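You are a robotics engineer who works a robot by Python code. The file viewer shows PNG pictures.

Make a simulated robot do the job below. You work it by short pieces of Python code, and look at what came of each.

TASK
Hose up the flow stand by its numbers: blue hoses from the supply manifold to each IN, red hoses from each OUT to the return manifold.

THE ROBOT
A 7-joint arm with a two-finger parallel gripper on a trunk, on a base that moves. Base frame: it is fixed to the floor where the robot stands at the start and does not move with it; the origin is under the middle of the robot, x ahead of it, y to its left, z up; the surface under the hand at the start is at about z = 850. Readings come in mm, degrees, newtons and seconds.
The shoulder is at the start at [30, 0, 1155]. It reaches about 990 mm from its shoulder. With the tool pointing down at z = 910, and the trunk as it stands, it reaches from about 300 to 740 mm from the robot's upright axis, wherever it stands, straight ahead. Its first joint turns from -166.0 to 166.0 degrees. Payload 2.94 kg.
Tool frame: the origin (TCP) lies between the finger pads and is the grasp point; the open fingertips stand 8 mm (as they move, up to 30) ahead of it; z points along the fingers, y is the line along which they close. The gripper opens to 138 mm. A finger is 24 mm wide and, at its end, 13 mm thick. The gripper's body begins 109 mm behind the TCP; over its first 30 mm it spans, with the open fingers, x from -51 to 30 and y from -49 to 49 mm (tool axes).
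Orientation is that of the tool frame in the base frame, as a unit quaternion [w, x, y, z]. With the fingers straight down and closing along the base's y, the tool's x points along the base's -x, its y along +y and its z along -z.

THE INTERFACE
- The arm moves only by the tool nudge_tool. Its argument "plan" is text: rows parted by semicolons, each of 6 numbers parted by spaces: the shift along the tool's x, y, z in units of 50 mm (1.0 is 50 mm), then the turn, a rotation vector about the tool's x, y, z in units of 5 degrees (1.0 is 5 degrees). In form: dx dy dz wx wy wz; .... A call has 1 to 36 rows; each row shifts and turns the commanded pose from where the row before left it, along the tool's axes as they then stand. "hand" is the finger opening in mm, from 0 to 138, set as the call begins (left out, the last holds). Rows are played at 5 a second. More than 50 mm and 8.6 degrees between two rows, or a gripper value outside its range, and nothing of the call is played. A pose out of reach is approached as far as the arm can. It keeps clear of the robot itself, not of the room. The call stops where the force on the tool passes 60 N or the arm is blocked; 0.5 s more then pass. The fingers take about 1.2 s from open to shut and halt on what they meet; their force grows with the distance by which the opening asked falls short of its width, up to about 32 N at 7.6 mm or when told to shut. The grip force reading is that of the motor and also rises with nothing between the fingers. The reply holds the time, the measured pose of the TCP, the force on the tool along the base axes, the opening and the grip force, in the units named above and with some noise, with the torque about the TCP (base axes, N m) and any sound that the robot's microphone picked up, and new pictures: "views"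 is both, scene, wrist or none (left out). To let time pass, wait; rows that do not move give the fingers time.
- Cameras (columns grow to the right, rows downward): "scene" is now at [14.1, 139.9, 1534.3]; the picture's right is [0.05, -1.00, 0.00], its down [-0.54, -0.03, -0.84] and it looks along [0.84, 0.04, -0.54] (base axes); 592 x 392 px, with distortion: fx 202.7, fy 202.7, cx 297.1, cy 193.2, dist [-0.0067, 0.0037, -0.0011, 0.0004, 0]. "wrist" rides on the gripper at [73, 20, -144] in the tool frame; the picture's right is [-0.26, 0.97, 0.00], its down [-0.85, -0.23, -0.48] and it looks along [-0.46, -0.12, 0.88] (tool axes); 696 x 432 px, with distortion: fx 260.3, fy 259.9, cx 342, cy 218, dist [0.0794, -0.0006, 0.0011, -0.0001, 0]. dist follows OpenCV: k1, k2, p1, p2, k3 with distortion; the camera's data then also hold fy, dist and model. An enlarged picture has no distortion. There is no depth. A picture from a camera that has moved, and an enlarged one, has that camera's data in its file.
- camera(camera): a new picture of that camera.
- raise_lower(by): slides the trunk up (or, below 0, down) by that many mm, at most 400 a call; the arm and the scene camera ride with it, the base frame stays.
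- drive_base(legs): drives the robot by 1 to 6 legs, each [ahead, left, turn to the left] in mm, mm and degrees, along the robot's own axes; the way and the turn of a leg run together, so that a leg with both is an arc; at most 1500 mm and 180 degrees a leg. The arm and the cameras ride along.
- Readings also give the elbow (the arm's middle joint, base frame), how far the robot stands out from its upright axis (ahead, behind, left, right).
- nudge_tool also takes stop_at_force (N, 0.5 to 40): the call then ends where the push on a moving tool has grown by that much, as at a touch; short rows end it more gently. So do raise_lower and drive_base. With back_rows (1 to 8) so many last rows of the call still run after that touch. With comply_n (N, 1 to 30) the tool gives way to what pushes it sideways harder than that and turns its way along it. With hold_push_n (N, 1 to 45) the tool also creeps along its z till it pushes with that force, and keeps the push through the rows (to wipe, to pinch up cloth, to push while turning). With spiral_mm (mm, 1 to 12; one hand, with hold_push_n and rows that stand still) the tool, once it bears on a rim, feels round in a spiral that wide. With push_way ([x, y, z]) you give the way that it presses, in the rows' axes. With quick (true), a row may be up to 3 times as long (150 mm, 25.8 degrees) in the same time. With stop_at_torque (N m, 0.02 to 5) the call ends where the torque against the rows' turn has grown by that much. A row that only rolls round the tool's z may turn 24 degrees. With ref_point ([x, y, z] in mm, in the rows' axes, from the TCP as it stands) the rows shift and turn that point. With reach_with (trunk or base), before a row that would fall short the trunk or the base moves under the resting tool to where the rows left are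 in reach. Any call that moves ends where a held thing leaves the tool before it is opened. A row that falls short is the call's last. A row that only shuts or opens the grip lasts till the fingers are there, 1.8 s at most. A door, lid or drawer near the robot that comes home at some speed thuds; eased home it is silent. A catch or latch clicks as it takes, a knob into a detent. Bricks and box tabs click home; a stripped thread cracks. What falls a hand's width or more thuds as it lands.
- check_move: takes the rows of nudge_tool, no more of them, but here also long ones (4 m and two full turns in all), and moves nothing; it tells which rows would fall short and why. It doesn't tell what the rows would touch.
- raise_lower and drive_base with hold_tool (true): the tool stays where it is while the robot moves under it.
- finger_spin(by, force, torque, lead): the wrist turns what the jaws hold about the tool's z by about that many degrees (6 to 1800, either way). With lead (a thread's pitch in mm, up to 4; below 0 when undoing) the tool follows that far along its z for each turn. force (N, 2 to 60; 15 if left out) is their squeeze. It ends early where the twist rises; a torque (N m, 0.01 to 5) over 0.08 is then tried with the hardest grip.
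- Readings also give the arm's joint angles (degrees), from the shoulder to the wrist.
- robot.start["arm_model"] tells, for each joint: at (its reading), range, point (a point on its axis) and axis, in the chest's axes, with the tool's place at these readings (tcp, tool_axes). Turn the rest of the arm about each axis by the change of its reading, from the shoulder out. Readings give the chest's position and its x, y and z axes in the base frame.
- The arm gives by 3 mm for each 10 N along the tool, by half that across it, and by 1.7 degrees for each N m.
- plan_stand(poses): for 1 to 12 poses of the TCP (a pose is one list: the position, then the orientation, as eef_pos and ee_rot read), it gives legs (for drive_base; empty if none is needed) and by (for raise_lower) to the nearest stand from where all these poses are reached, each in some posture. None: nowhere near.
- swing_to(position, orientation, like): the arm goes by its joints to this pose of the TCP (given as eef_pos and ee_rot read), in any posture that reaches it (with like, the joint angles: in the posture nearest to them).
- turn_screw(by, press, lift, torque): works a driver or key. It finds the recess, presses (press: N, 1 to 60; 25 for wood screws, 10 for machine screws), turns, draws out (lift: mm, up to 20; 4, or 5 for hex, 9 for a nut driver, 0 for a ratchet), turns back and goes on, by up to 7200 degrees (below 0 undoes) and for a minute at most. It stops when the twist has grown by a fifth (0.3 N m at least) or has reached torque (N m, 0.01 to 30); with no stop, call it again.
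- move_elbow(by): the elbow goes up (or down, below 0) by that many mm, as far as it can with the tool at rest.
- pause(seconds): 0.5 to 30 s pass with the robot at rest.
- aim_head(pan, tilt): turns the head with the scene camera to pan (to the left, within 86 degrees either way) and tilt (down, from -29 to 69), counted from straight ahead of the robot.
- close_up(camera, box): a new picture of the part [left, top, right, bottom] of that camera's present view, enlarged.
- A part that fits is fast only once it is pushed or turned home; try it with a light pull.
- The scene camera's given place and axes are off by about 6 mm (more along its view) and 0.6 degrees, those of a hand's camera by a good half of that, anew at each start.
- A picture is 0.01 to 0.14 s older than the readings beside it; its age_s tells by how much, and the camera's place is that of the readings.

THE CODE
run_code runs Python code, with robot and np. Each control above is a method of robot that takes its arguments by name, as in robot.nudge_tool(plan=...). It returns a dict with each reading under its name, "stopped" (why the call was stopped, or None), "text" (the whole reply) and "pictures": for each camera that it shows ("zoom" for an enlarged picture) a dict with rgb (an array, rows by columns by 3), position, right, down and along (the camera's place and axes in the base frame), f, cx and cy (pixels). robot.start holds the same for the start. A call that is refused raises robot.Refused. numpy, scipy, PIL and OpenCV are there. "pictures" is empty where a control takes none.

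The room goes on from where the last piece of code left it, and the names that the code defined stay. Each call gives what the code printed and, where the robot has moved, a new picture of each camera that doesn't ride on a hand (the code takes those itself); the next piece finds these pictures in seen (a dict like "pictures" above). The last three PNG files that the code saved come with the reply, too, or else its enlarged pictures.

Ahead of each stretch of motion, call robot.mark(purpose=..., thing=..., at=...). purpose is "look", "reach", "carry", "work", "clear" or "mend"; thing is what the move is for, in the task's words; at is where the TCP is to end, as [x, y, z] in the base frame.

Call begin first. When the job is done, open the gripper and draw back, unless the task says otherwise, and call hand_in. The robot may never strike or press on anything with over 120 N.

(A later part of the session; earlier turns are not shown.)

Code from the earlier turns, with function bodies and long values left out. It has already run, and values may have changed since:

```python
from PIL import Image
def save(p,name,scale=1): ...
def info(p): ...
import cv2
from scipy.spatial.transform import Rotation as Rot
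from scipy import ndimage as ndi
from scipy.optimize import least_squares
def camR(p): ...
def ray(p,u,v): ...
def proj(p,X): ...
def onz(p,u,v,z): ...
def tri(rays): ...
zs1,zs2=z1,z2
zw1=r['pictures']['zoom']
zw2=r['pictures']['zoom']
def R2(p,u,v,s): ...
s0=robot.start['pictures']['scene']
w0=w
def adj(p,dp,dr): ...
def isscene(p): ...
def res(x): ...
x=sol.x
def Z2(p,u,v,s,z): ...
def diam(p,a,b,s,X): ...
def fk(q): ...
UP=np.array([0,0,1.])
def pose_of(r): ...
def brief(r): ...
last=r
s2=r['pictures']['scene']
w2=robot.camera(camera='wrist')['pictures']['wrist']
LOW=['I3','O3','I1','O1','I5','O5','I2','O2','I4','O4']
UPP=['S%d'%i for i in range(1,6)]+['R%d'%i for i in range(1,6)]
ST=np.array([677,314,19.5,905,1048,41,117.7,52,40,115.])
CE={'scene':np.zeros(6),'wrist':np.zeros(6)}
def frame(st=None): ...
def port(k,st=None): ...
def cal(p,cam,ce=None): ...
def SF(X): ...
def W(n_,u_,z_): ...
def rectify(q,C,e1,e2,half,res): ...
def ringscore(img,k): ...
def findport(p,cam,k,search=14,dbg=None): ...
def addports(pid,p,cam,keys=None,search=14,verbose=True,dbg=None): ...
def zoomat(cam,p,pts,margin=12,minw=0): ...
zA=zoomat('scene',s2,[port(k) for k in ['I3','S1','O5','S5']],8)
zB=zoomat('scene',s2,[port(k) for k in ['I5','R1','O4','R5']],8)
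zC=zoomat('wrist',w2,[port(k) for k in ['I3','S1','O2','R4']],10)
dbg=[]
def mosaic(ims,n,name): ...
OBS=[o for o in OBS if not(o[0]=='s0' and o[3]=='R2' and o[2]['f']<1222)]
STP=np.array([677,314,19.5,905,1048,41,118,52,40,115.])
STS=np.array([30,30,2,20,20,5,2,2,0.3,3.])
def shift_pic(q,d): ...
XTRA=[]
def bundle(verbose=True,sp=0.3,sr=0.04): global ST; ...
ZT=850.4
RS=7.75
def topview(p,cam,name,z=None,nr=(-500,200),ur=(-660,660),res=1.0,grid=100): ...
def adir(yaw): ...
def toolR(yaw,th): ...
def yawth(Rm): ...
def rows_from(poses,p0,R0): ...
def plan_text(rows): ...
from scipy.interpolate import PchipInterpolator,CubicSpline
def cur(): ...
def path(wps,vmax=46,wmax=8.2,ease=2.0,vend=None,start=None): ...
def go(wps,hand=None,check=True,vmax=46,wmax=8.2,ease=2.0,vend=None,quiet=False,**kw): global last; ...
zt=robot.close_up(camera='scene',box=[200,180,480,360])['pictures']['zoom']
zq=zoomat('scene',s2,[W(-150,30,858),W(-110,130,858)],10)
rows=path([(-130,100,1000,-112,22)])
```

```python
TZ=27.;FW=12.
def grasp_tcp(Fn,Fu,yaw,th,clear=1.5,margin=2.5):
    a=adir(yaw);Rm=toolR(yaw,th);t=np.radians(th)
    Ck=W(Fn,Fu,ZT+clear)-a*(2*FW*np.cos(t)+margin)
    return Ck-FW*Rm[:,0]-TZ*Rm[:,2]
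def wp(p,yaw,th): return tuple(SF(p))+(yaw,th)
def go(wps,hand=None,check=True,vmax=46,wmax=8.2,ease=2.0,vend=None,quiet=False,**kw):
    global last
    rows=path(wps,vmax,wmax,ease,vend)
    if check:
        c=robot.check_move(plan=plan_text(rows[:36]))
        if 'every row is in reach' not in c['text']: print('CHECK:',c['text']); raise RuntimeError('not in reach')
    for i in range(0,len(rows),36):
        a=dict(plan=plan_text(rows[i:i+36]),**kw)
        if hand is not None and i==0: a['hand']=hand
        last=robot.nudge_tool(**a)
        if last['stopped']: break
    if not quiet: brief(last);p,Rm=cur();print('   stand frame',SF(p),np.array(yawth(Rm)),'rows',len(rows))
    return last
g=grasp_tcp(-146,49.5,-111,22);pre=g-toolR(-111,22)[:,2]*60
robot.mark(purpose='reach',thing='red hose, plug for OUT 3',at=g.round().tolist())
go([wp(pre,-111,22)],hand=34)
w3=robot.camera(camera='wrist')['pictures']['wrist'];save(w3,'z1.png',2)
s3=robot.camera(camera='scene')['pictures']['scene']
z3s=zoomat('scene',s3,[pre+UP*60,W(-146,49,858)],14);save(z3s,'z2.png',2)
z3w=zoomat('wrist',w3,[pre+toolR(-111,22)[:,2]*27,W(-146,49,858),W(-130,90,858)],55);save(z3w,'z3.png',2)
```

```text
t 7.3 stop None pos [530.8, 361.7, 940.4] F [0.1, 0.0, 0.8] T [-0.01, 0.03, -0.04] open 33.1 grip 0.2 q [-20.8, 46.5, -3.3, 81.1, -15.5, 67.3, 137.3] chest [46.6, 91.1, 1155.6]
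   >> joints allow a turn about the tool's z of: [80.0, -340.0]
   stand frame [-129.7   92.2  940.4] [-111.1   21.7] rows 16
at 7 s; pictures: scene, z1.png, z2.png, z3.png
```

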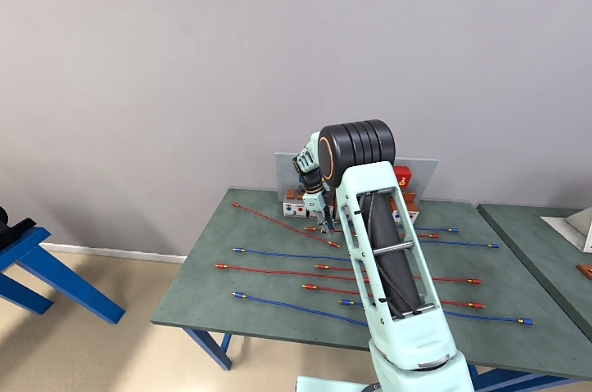

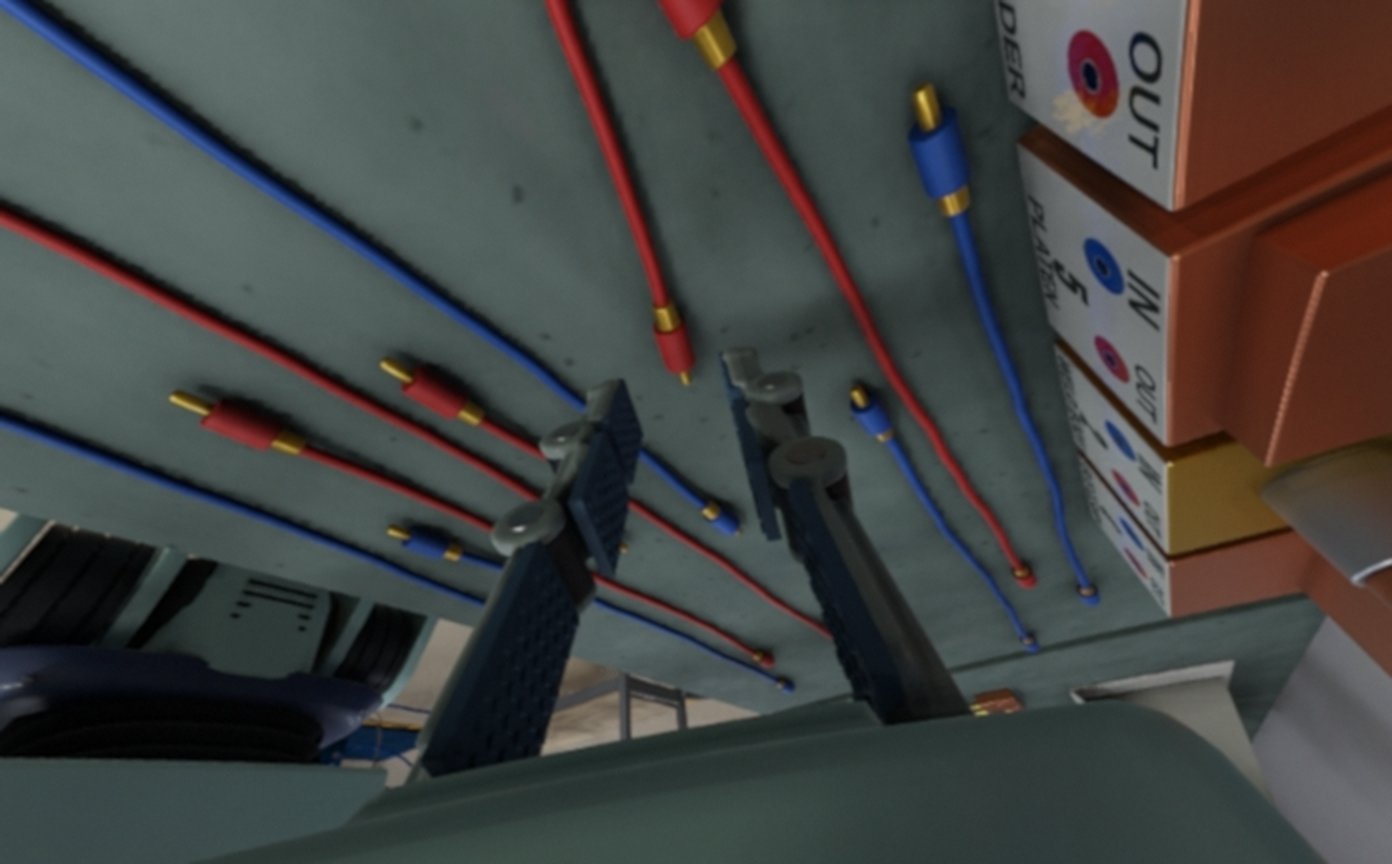

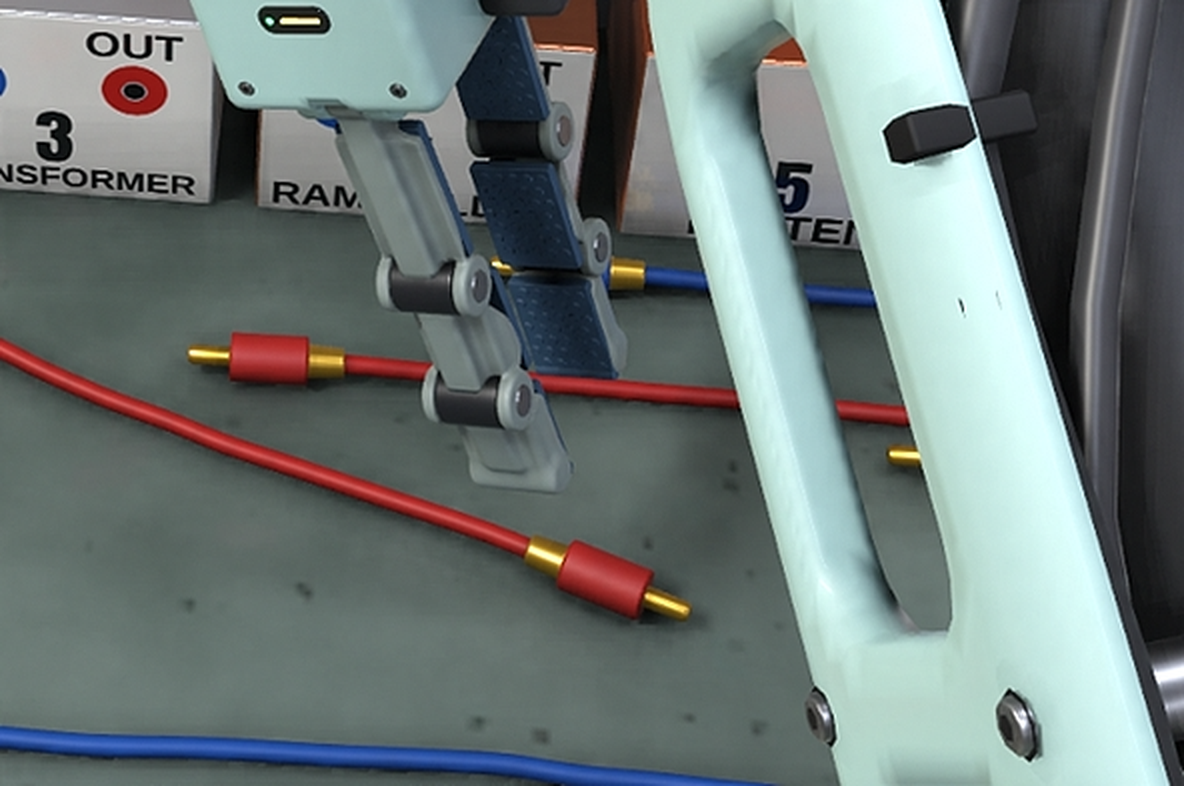

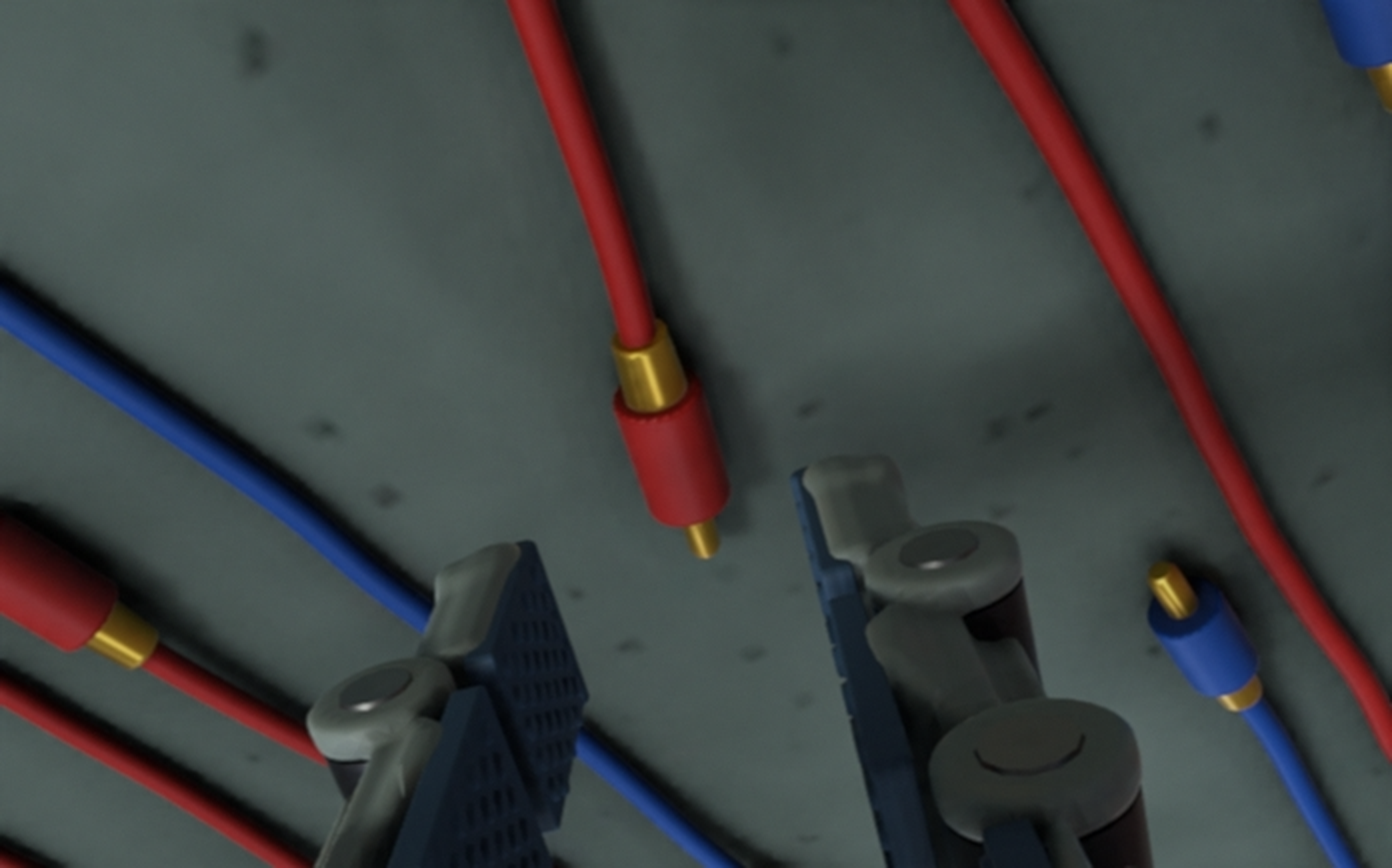

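```python
z3p=robot.close_up(camera='wrist',box=[490,0,640,290])['pictures']['zoom']
addports('w3',z3p,'wrist',keys=['O1','I5','O5','I2','O2']);addports('s3',z3s,'scene',keys=['O3'])
z3r=zoomat('scene',s3,[port('I3'),port('O3'),port('R5'),port('O4')],8);addports('s3',z3r,'scene',keys=['I3','R5'])
bundle()
DIM=np.array([7.75,24.,14.,2.85,12.,5.6,4.7]) # sleeve r, sleeve len, pin len, pin r, ferrule len, r0, r1
def plug_pts(F,a,C,dim=None):
    rs,ls,lp,rp,lf,r0,r1=DIM if dim is None else dim
    v=C-F;vp=v-(v@a)*a;D=np.linalg.norm(vp);vp/=D;e=np.cross(a,vp);out=[]
    sc=v@a # camera's axial place
    def side(s,r,cls):
        for sg in(1,-1):
            nrm=sg*e*np.sqrt(1-(r/D)**2)+vp*r/D;out.append((F+a*s+r*nrm,a,nrm,cls))
    def hidden(P):
        t=np.linspace(0.3,40,80)[:,None];d=(C-P)/np.linalg.norm(C-P);Q=P+t*d-F;s=Q@a;rr=np.linalg.norm(Q-s[:,None]*a,axis=1)
        return np.any((s<0.3)&(s>-ls-0.3)&(rr<rs+0.3))
    for s in np.linspace(-ls+2,-2,8): side(s,rs,'s')
    for s0,sg in((0,1),(-ls,-1)):
        facing=(sc-s0)*sg>0
        for ph in np.radians([-72,-60,-48,-36,36,48,60,72]+([] if facing else [-24,-12,0,12,24])):
            nrm=np.cos(ph)*vp*(-1 if facing else 1)+np.sin(ph)*e
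            if facing and abs(ph)<np.radians(45): continue
            out.append((F+a*s0+rs*nrm,np.cross(a,nrm),a*sg,'s'))
    n0=len(out)
    for s in np.linspace(1.5,lp-rp,6): side(s,rp,'b')
    T=F+a*(lp-rp);vv=(C-T)/np.linalg.norm(C-T);ap=a-(a@vv)*vv;ap/=np.linalg.norm(ap)
    for ph in np.radians(np.arange(-60,61,15)):
        nrm=np.cos(ph)*ap+np.sin(ph)*e;out.append((T+rp*nrm,np.cross(vv,nrm),nrm,'b'))
    for f_ in np.linspace(.25,.85,4): side(-ls-lf*f_,r0+(r1-r0)*f_,'b')
    vis=[True]*n0+[not hidden(o[0]) for o in out[n0:]]
    return out,np.array(vis)
def classmap(rgb,cls,col):
    f=ndi.gaussian_filter(rgb.astype(float),(1,1,0));r,g,b=f[...,0],f[...,1],f[...,2];s=r+g+b+20
    if cls=='b': return np.minimum(g-b,(r-b)*0.7)/s*5
    return ((r-np.maximum(g,b))/s*2.2 - np.clip((g-b)/s*4,0,1)) if col=='r' else (b-g)/s*4
def fitplug(views,F,a,col,mode='table',dimfit=False,skip=None,iters=(5,3,1.5,1,0.8),dbg=None,prior=None):
    """views: calibrated pictures. mode table: level at fixed z; free: 5 dof"""
    F=np.array(F,float);a=np.array(a,float);dim=DIM.copy()
    maps=[{c:classmap(q['rgb'],c,col) for c in'sb'} for q in views]
    for rng in iters:
        M=[]
        for vi,q in enumerate(views):
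            pts,vis=plug_pts(F,a,q['position'],dim);P=np.array([p[0] for p in pts])
            uv=proj(q,P);t=proj(q,P+0.3*np.array([p[1] for p in pts]))-uv;no=proj(q,P+0.3*np.array([p[2] for p in pts]))-uv
            nn=np.c_[-t[:,1],t[:,0]];nn/=np.linalg.norm(nn,axis=1)[:,None];nn*=np.sign((nn*no).sum(1))[:,None]
            pxmm=q['f']/((F-q['position'])@q['along']);d=np.arange(-rng,rng+.01,0.05)*pxmm
            for i,p in enumerate(pts):
                if not vis[i] or(skip and skip(vi,p)): continue
                xy=uv[i]+d[:,None]*nn[i];v=ndi.map_coordinates(maps[vi][p[3]],[xy[:,1],xy[:,0]],order=1,mode='nearest')
                gr=-ndi.gaussian_filter1d(v,2,order=1)/0.05;j=gr.argmax()
                if gr[j]>0.25 and 1<j<len(d)-2: M.append((vi,i,xy[j],nn[i],pxmm))
        e1=np.cross(UP,a);e1/=np.linalg.norm(e1);e2=np.cross(a,e1)
        def unpack(x):
            if mode=='table': F2=F+[x[0],x[1],0];a2=a+e1*x[3]/30
            else: F2=F+x[:3];a2=a+e1*x[3]/30+e2*x[4]/30*(mode=='free')
            return F2,a2/np.linalg.norm(a2),dim+x[5:]*dimfit
        def res(x):
            F2,a2,d2=unpack(x);out=[]
            for vi,q in enumerate(views):
                mm=[m for m in M if m[0]==vi]
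                if not mm: continue
                pts=plug_pts_fast(F2,a2,q['position'],d2);uv=proj(q,pts[[m[1] for m in mm]])
                out+=[(uv[k]-m[2])@m[3]/m[4] for k,m in enumerate(mm)]
            return np.r_[out,x*0.01,prior(F2,a2) if prior else []]
        s=least_squares(res,np.zeros(12),loss='cauchy',f_scale=max(0.15,rng/6),max_nfev=12);F,a,dim=unpack(s.x)
    if dbg is not None:
        for vi,q in enumerate(views):
            im=q['rgb'].copy();pts,vis=plug_pts(F,a,q['position'],dim);uv=proj(q,np.array([p[0] for p in pts]))
            c=uv.mean(0);hw=max(np.ptp(uv,axis=0))*0.75;k=400/(2*hw)
            im=cv2.warpAffine(im,np.array([[k,0,200-k*c[0]],[0,k,200-k*c[1]]]),(400,400),flags=cv2.INTER_CUBIC)
            for p_ in uv[vis]: cv2.circle(im,tuple(((p_-c)*k+200).round().astype(int).tolist()),1,(0,255,0),-1)
            dbg.append(im)
    return F,a,dim,len(M),float(np.median(np.abs(s.fun[:len(M)])))
def plug_pts_fast(F,a,C,dim):
    rs,ls,lp,rp,lf,r0,r1=dim
    v=C-F;vp=v-(v@a)*a;D=np.linalg.norm(vp);vp=vp/D;e=np.cross(a,vp);sc=v@a;c=[]
    def side(s,r):
        for sg in(1,-1): c.append((s,r*r/D,sg*r*np.sqrt(1-(r/D)**2)))
    for s in np.linspace(-ls+2,-2,8): side(s,rs)
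    for s0,sg in((0,1),(-ls,-1)):
        facing=(sc-s0)*sg>0
        for ph in np.radians([-72,-60,-48,-36,36,48,60,72]+([] if facing else [-24,-12,0,12,24])):
            if facing and abs(ph)<np.radians(45): continue
            c.append((s0,rs*np.cos(ph)*(-1 if facing else 1),rs*np.sin(ph)))
    for s in np.linspace(1.5,lp-rp,6): side(s,rp)
    h=np.hypot(sc-lp+rp,D)
    for ph in np.radians(np.arange(-60,61,15)): c.append((lp-rp+rp*np.cos(ph)*D/h,-rp*np.cos(ph)*(sc-lp+rp)/h,rp*np.sin(ph)))
    for f_ in np.linspace(.25,.85,4): side(-ls-lf*f_,r0+(r1-r0)*f_)
    return F+np.array(c)@np.array([a,vp,e])
dbg=[]
for vs in([cal(z3w,'wrist')],[cal(z3s,'scene')]):
    F,a,dm,nm,er=fitplug(vs,W(-146,49.5,ZT+RS),adir(-111),'r',dimfit=True,dbg=dbg);print(SF(F),np.degrees(np.arctan2(a@frame()[2],a@frame()[1])),np.round(dm,2).tolist(),nm,er)
F,a,dm,nm,er=fitplug([cal(z3w,'wrist'),cal(z3s,'scene')],F,a,'r',mode='free',dimfit=True,dbg=dbg);print(SF(F),a.round(3).tolist(),np.round(dm,2).tolist(),nm,er)
mosaic(dbg,2,'z1.png')
p,Rm=cur()
for nm,obs_ in[('-y tip,+x',[(z3w,534,543)]),('-y tip,-x',[(z3w,588,695)]),('+y tip,+x',[(z3w,793,472)])]:
    o,d=R2(cal(z3w,'wrist'),*obs_[0][1:],2);o=Rm.T@(o-p);d=Rm.T@d
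    xx=12 if '+x' in nm else -12
    print(nm,o+d*(xx-o[0])/d[0],o+d*((-16.5 if '-y' in nm else 16.5)-o[1])/d[1])
X,e=tri([R2(cal(z3w,'wrist'),588,695,2),R2(cal(z3s,'scene'),574,476,2)]);print(Rm.T@(X-p),e)
for uv in[(619,378),(535,374)]:
    o,d=R2(cal(z3s,'scene'),*uv,2);o=Rm.T@(o-p);d=Rm.T@d;print(o+d*(16.5-o[1])/d[1])
```

```text
w3 {'O1': ((-1.4), (4.5), (10.8)), 'I5': ((0.2), (4.2), (10.6)), 'O5': ((1.3), (4.1), (10.6)), 'I2': ((2.3), (3.9), (10.5))}
s3 {'O3': ((0.2), (-0.0), (10.6))}
s3 {'I3': ((0.0), (0.1), (10.6)), 'R5': ((0.1), (-0.1), (10.5))}
s2 11 rms mm 0.05 [0.22, 0.11, -0.16, 0.01, -0.01, 0.02]
s2 12 rms mm 0.04 [0.22, 0.11, -0.16, 0.01, -0.01, 0.02]
w2 17 rms mm 0.03 [-0.29, -0.14, -0.23, -0.06, 0.11, -0.02]
s0 10 rms mm 0.11 [-0.28, -0.02, 0.17, -0.0, 0.02, -0.02]
s0 12 rms mm 0.07 [-0.28, -0.02, 0.17, -0.0, 0.02, -0.02]
w0 14 rms mm 0.06 [0.29, 0.03, 0.22, 0.03, -0.13, 0.04]
w0 15 rms mm 0.05 [0.29, 0.03, 0.22, 0.03, -0.13, 0.04]
w3 4 rms mm 0.06 [0.03, -0.01, 0.03, -0.01, -0.0, -0.01]
s3 1 rms mm 0.06 [0.01, 0.03, -0.02, 0.01, 0.0, 0.0]
s3 2 rms mm 0.04 [0.01, 0.03, -0.02, 0.01, 0.0, 0.0]
stand [683.55, 321.0, 19.63, 901.74, 1045.81, 40.39, 118.15, 52.05, 40.09, 115.17] sd [1.08, 1.48, 0.18, 2.36, 2.35, 0.2, 0.26, 0.12, 0.09, 0.26]
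scene [-4.1, -2.8, 5.12, -1.04, -0.1, 0.52] sd [1.13, 2.21, 1.58, 0.09, 0.15, 0.11]
wrist [1.15, -0.06, -1.78, 0.21, 0.13, -0.18] sd [0.84, 1.53, 2.17, 0.08, 0.1, 0.17]
odo [1.35, 1.2, -0.07] sd [0.83, 0.69, 0.05]
[-149.6   50.1  858.1] -112.15181653345498 [7.35, 23.04, 14.49, 2.59, 23.82, 5.82, 2.47] 53 0.0956185647115042
[-147.4   50.4  858.1] -111.99045607746633 [7.22, 23.2, 13.97, 3.07, 25.03, 5.48, 2.23] 60 0.1080871339704482
[-148.7   51.5  860.1] [-0.039, -0.999, -0.005] [7.22, 22.45, 14.63, 2.72, -18.06, 5.31, 4.45] 104 0.11677303154380195
-y tip,+x [ 12.  -18.2  26.2] [ 14.6 -16.5  18.8]
-y tip,-x [-12.  -18.4  28. ] [ -7.9 -16.5  19.6]
+y tip,+x [12.  16.3 28.2] [15.5 16.5 18.3]
[-12.4 -18.8  29.3] [np.float64(0.3044567060645896), np.float64(0.30445670606467)]
[-13.4  16.5  26.3]
[12.6 16.5 27.5]
at 7 s; pictures: z1.png
```

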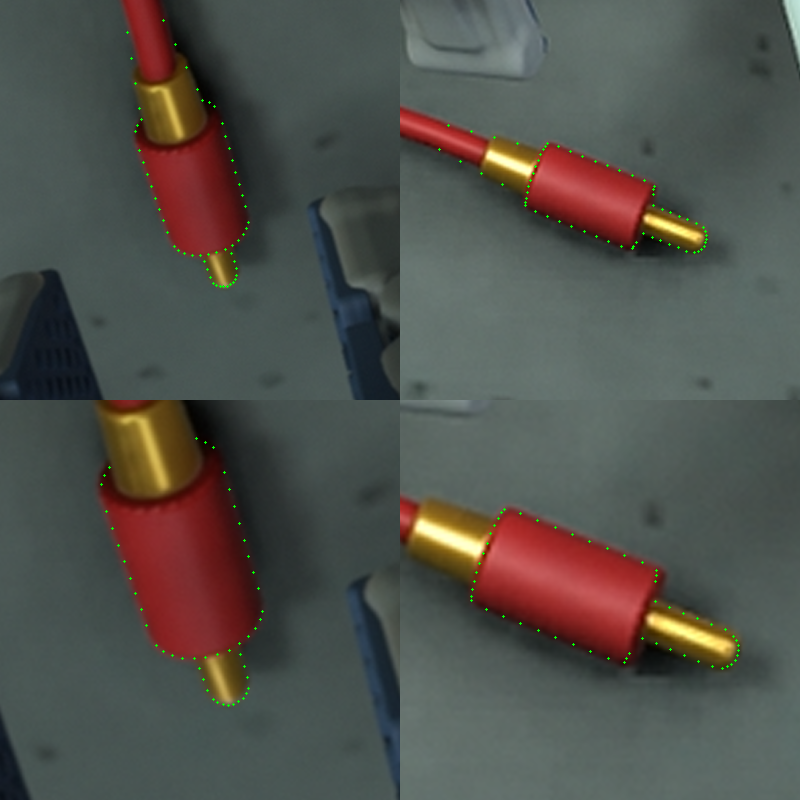

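```python
DIM=np.array([7.25,23.,14.3,2.8,12.,5.45,4.5]);RS=7.25;TZ=28.
ZT=851.5
def yawof(a): o,n,u=frame();return np.degrees(np.arctan2(a@u,a@n))
F,a,dm,nm,er=fitplug([cal(z3w,'wrist')],W(-149,50.5,ZT+RS),adir(-112),'r');Fs=SF(F);yw=yawof(a);print(Fs,yw,nm,er)
TH=18
g=grasp_tcp(Fs[0],Fs[1],yw,TH,clear=0)+toolR(yw,TH)[:,1]*0.7
go([wp(g+UP*5,yw,TH)],hand=28,vmax=30)
p,Rm=cur()
dn=Rm.T@(-UP)*0.8/50
last=robot.nudge_tool(plan=plan_text([np.r_[dn,0,0,0]]*13),stop_at_force=2.5);brief(last)
p,Rm=cur();print(SF(p),SF(g),'corner z',(p+Rm@[12,0,28])[2])
```

```text
[-149.4   50.5  858.8] -112.31789252835286 56 0.14762562711991506
t 8.5 stop None pos [526.4, 340.3, 883.5] F [0.1, -0.1, -0.7] T [0.0, 0.04, -0.02] open 28.4 grip 0.0 q [-18.3, 48.5, -3.4, 87.4, -14.0, 56.6, 136.8] chest [46.8, 91.1, 1155.6]
   >> joints allow a turn about the tool's z of: [80.0, -340.0]
   stand frame [-141.5   71.   883.5] [-112.2   18.3] rows 4
t 10.0 stop stopped in row 5: the force on the tool changed by as much as was asked; the commanded pose now lies on the row's line, as far along as the tool got pos [526.4, 340.2, 881.9] F [0.1, 0.1, 0.5] T [0.02, -0.03, -0.01] open 28.4 grip 0.1 q [-18.3, 48.6, -3.5, 87.5, -14.0, 56.4, 136.9] chest [46.8, 91.3, 1155.6]
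   >> joints allow a turn about the tool's z of: [80.0, -340.0]
   >> stopped in row 5: the force on the tool changed by as much as was asked; the commanded pose now lies on the row's line, as far along as the tool got
[-141.6   70.9  881.9] [-140.2   71.1  881.8] corner z 851.5513403294872
at 10 s; pictures: scene
```

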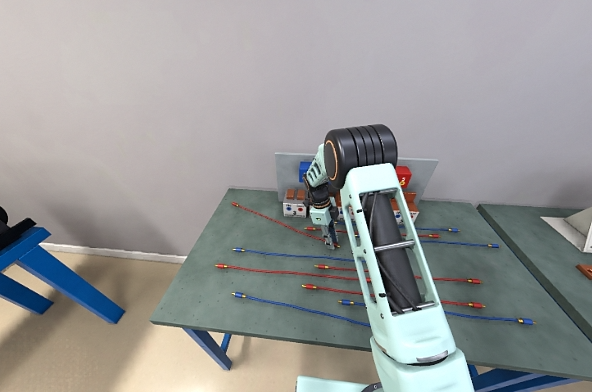

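```python
def wz(half=45,cen=None):
    """enlarged wrist picture round the fingertips"""
    cx,cy=cen or (335,195)
    return robot.close_up(camera='wrist',box=[cx-half*1.6,cy-half,cx+half*1.6,cy+half])['pictures']['zoom']
w4=robot.camera(camera='wrist')['pictures']['wrist'];z4=wz();save(z4,'z1.png',2)
s4=robot.camera(camera='scene')['pictures']['scene'];z4s=zoomat('scene',s4,[p+UP*30,W(-146,49,858)],10);save(z4s,'z2.png',2)
dbg=[];F,a,dm,nm,er=fitplug([cal(z4,'wrist')],F,a,'r',dbg=dbg);print(SF(F),yawof(a),nm,er,Rm.T@(F-p))
addports('w4',robot.close_up(camera='wrist',box=[470,0,640,290])['pictures']['zoom'],'wrist',keys=['O1','I5','O5','I2','O2'])
```

```text
[-149.6   49.6  858.8] -111.79736804809244 57 0.07778942594832841 [-14.4   0.7  29.1]
w4 {'O1': ((1.5), (-0.5), (8.8)), 'I5': ((-0.1), (-1.0), (10.5)), 'O5': ((0.1), (-0.8), (10.5)), 'I2': ((0.3), (-0.5), (10.4))}
at 10 s; pictures: z1.png, z2.png
```

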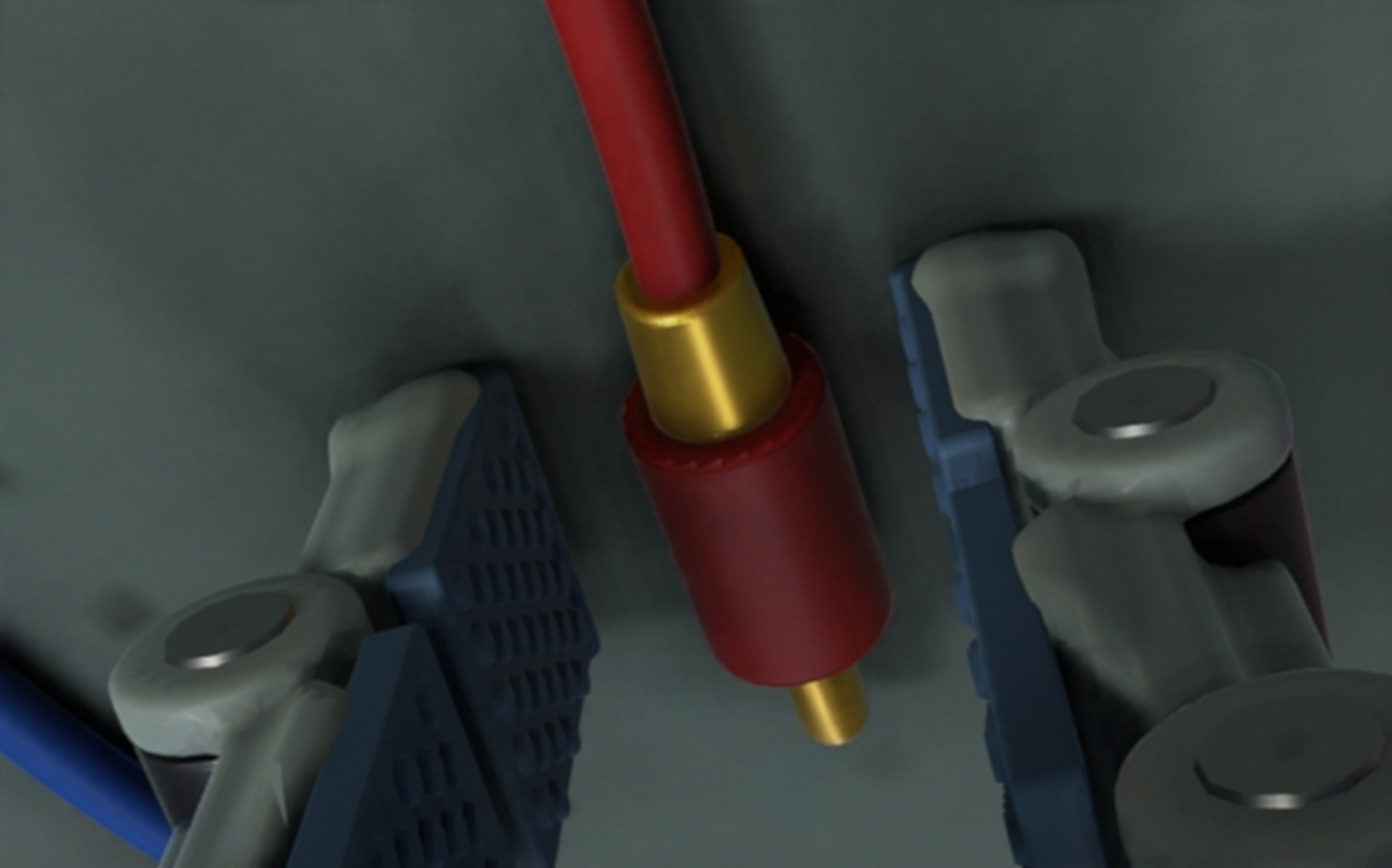

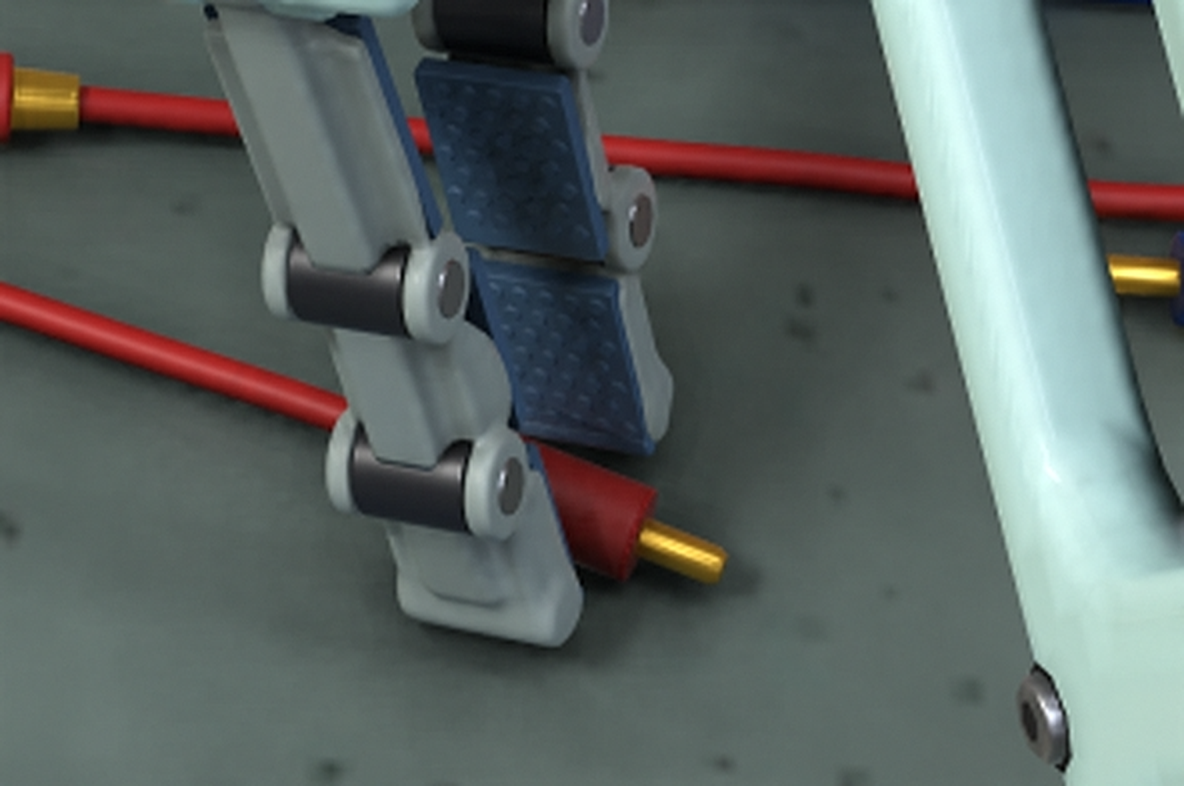

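```python
OBS=[o for o in OBS if not(o[0]=='w4' and o[3]=='O1')]
last=robot.nudge_tool(plan='0 0 0 0 0 0',hand=0);brief(last)
p,Rm=cur()
z5=wz();save(z5,'z1.png',2)
z5s=zoomat('scene',s4,[p+UP*30,W(-146,49,858)],10);save(z5s,'z2.png',2)
dbg=[];F,a,dm,nm,er=fitplug([cal(z5,'wrist')],F,a,'r',dbg=dbg);print(SF(F),yawof(a),nm,er,Rm.T@(F-p),(Rm.T@a).round(3).tolist())
mosaic(dbg,1,'z3.png')
```

```text
t 10.8 stop None pos [526.1, 340.8, 881.5] F [-0.7, 0.4, -0.6] T [-0.03, 0.0, 0.01] open 14.6 grip 31.8 q [-18.2, 48.5, -3.5, 87.5, -14.0, 56.4, 136.8] chest [46.8, 91.3, 1155.6]
   >> mean force: [0.0, -0.04, 0.17]
   >> joints allow a turn about the tool's z of: [80.0, -340.0]
[-149.5   50.6  858.8] -112.4949691487835 43 0.14305196959733701 [-14.1   0.7  28.6] [-0.95, -0.006, 0.313]
at 11 s; pictures: scene, z1.png, z2.png, z3.png
```

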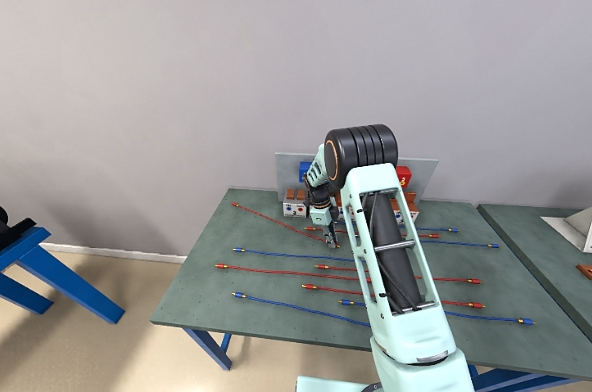

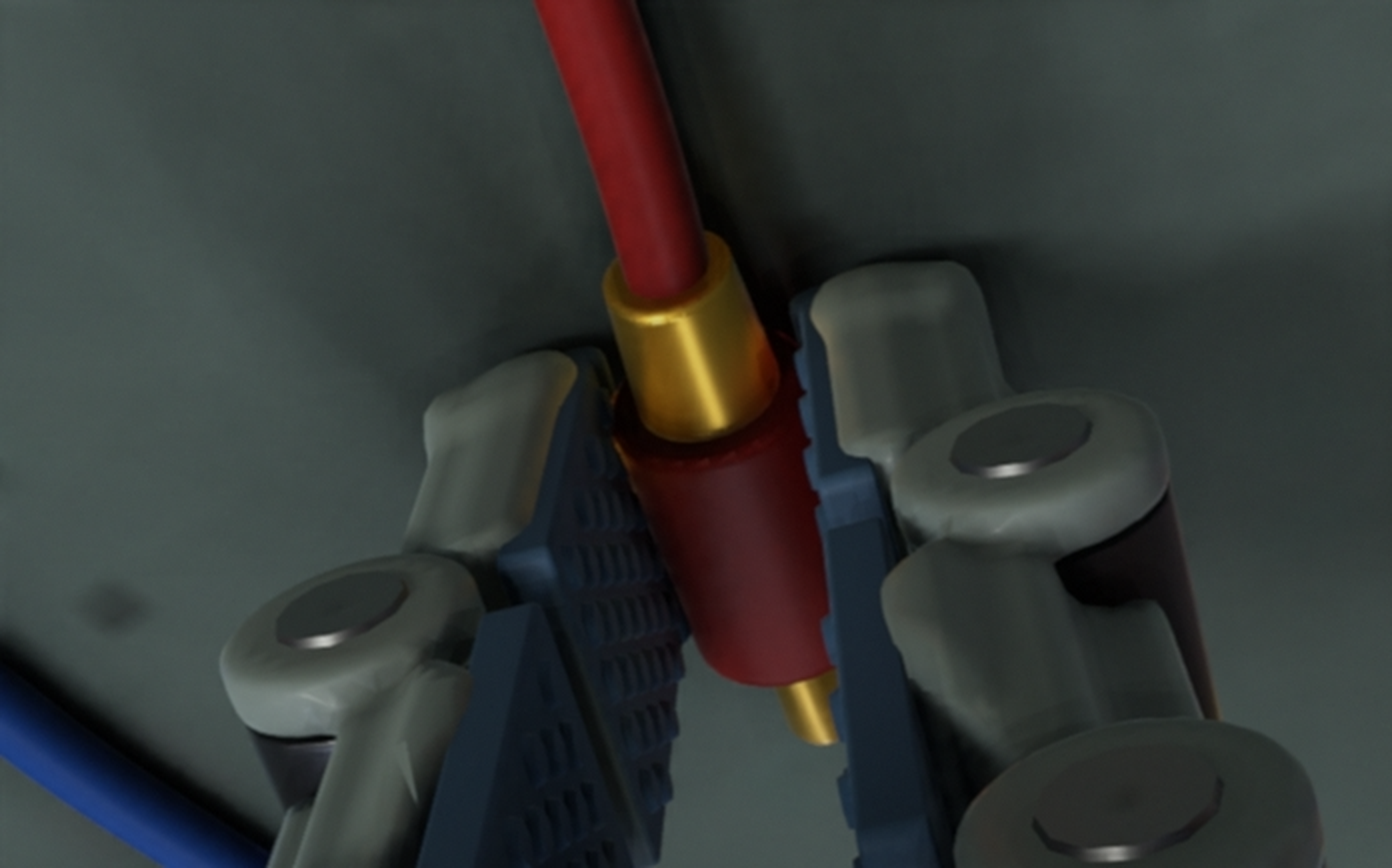

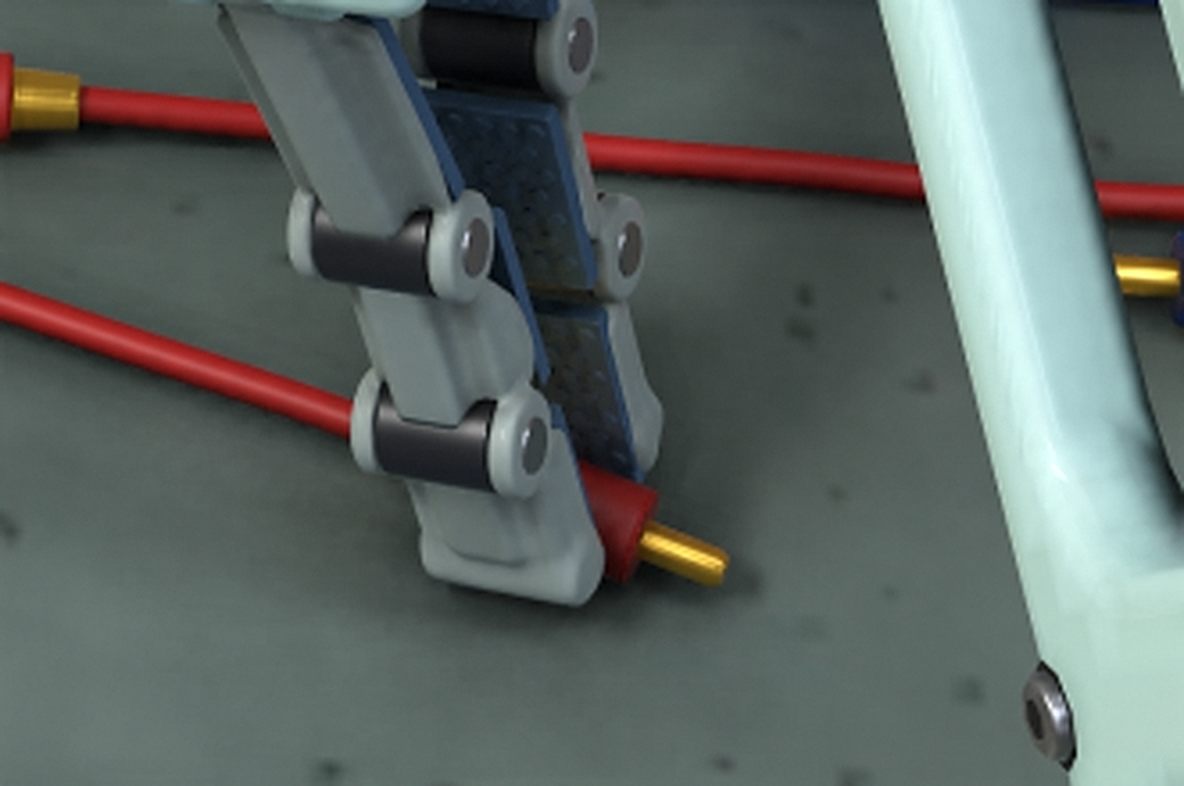

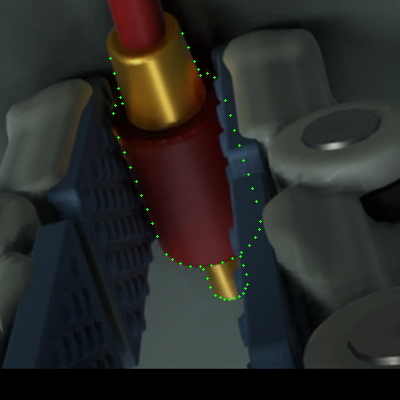

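```python
Ft=Rm.T@(F-p);At=Rm.T@a
CMD=None
def go(wps,hand=None,check=True,vmax=46,wmax=8.2,ease=2.0,vend=None,quiet=False,**kw):
    global last,CMD
    rows=path(wps,vmax,wmax,ease,vend,start=CMD)
    if check:
        c=robot.check_move(plan=plan_text(rows[:36]))
        if 'every row is in reach' not in c['text']: print('CHECK:',c['text']); raise RuntimeError('not in reach')
    for i in range(0,len(rows),36):
        a=dict(plan=plan_text(rows[i:i+36]),**kw)
        if hand is not None and i==0: a['hand']=hand
        last=robot.nudge_tool(**a)
        if last['stopped']: break
    e=wps[-1];CMD=None if last['stopped'] else (W(*e[:3]),toolR(e[3],e[4]))
    if not quiet:
        brief(last);p,Rm=cur();print('   stand frame',SF(p),np.array(yawth(Rm)),'asked',np.array(e),'rows',len(rows))
    return last
def brief(r):
    print('t',r['time'],'stop',r['stopped'],'F',r['contact_force'],'T',r['torque'],'open',r['opening'],'grip',r['grip_force'],'q',r['joint angles'],'chest z',r['chest position'][2])
    known=('time','eef_pos','ee_rot','contact_force','torque','opening','grip_force','joint angles','elbow','trunk travel','robot x','stands out','chest','head pan','joints allow','stopped in')
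    for l in r['text'].split('\n'):
        if not l.startswith(known): print('   >>',l)
def shots(box=(190,150,560,370),top=True,wrist=True):
    global SW,SS,SZ
    SS=robot.camera(camera='scene')['pictures']['scene'];SZ=robot.close_up(camera='scene',box=list(box))['pictures']['zoom'];save(SZ,'z1.png',2)
    SW=robot.camera(camera='wrist')['pictures']['wrist']
    if wrist: save(SW,'z2.png',2)
robot.mark(purpose='carry',thing='red hose to OUT 3',at=W(-20,210,925).round().tolist())
go([(-150,72,930,-110,18),(-260,75,1030,-100,18),(-360,85,1060,-80,18)])
shots((190,150,420,340))
z6=wz();save(z6,'z3.png',1)
```

```text
t 12.9 stop None F [-0.3, -0.2, -0.2] T [0.0, -0.04, 0.02] open 14.6 grip 31.6 q [-29.3, -0.6, 3.1, 130.1, -19.6, 58.9, 123.9] chest z 1155.6
   stand frame [-359.4   86.9 1060.6] [-80.3  18. ] asked [-360   85 1060  -80   18] rows 9
at 13 s; pictures: scene, z1.png, z2.png, z3.png
```

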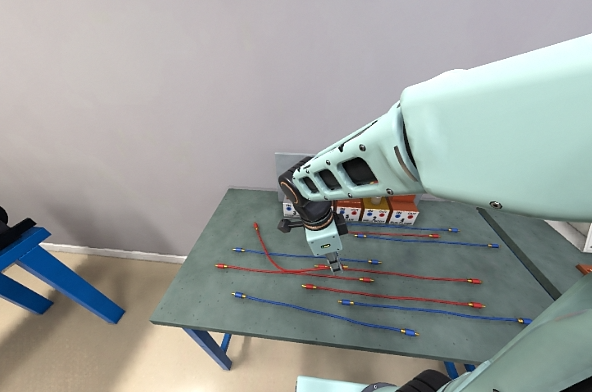

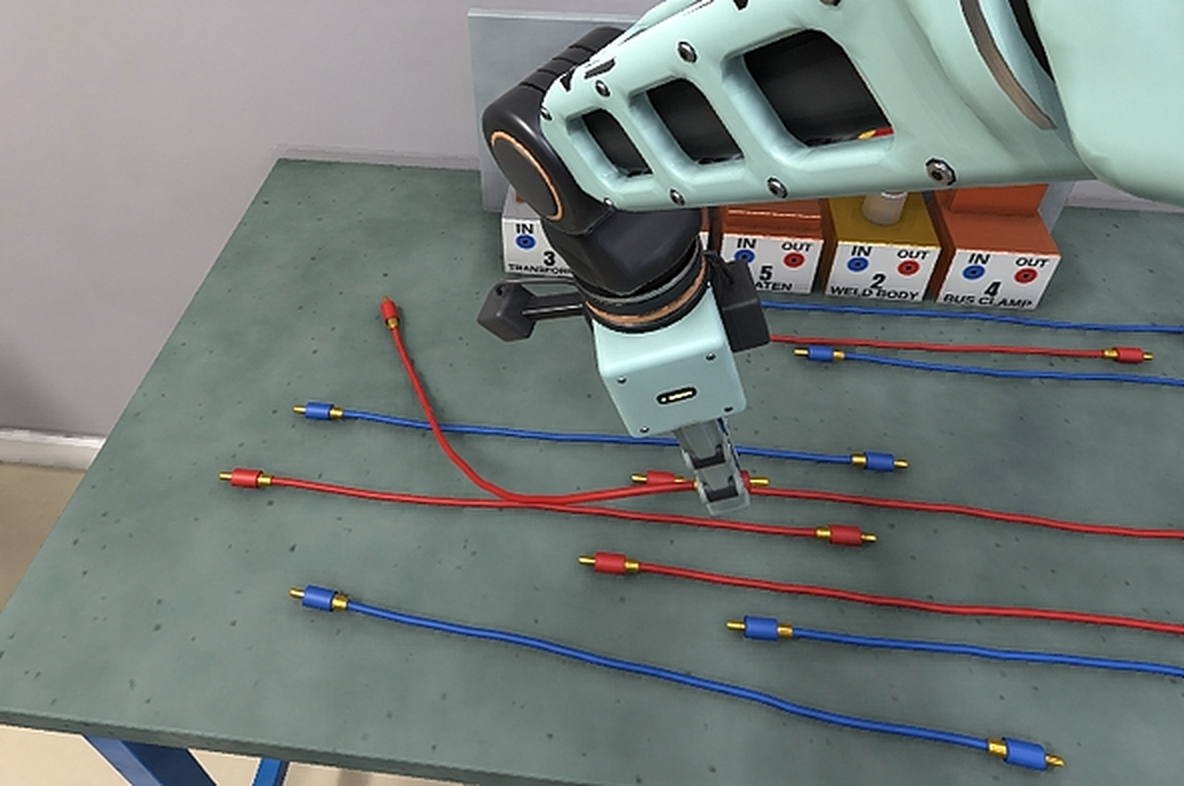

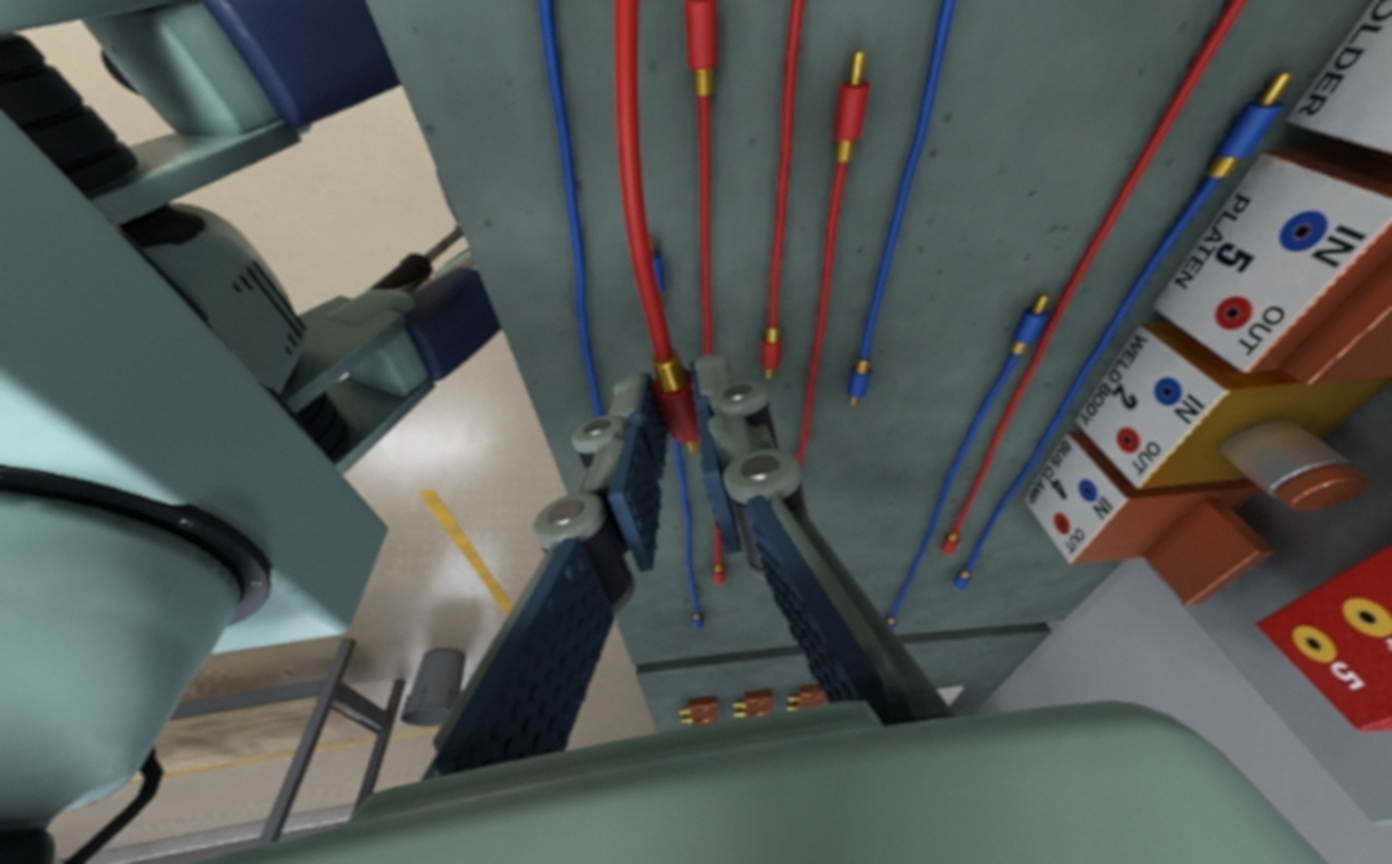

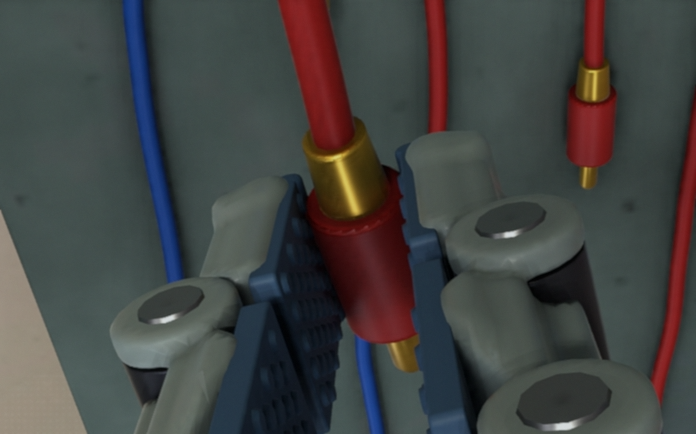

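```python
p,Rm=cur()
zz=robot.close_up(camera='wrist',box=[500,60,696,350])['pictures']['zoom']
addports('w6',zz,'wrist',keys=['I5','O5','I2','O2','I4','O4','R5'],search=8)
zz=zoomat('scene',SS,[port('I3'),port('O4')],8);addports('s6',zz,'scene',keys=['I3','O5','I2','O2','I4','O4'],search=6)
bundle(False)
zz=zoomat('scene',SS,[p+Rm@[110,0,-200],p+Rm@[-110,0,-230],p+Rm@[0,0,30]],8);save(zz,'z1.png',2)
q=cal(zz,'scene');im=cv2.resize(zz['rgb'],None,fx=2,fy=2,interpolation=cv2.INTER_CUBIC)
for xx in(-90,-70,-50,-30,0):
    for z_ in(-110,-130,-150,-170,-190,-210):
        uv=proj(q,p+Rm@[xx,-20,z_])[0]*2;cv2.circle(im,(int(uv[0]),int(uv[1])),2,(255,255,0),-1)
Image.fromarray(im).save('z1.png')
topview(SZ,'scene','z2.png',z=ZT+4)
```

```text
w6 {'I5': ((0.1), (1.5), (10.4)), 'O5': ((0.3), (1.8), (10.3)), 'I2': ((0.5), (2.1), (10.3)), 'O2': ((0.8), (2.2), (10.2)), 'I4': ((1.3), (2.6), (10.3)), 'R5': ((1.2), (1.7), (10.8))}
s6 {'I3': ((0.1), (0.2), (10.6)), 'O5': ((0.1), (0.2), (10.6)), 'I2': ((0.0), (0.2), (10.6)), 'O2': ((0.0), (0.2), (10.6)), 'I4': ((-0.0), (0.2), (10.6)), 'O4': ((-0.1), (0.2), (10.6))}
stand [683.58, 320.37, 19.48, 901.92, 1046.03, 40.1, 118.11, 52.04, 40.07, 115.12] sd [0.73, 0.85, 0.1, 2.17, 2.18, 0.15, 0.15, 0.07, 0.05, 0.15]
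scene [-5.25, -1.69, 5.32, -0.95, 0.02, 0.6] sd [0.82, 1.99, 1.17, 0.07, 0.09, 0.06]
wrist [1.64, -0.7, -1.11, 0.09, 0.12, -0.02] sd [0.71, 1.32, 1.76, 0.05, 0.06, 0.09]
odo [0.74, 0.95, -0.07] sd [0.55, 0.58, 0.04]
at 13 s; pictures: z1.png, z2.png
```

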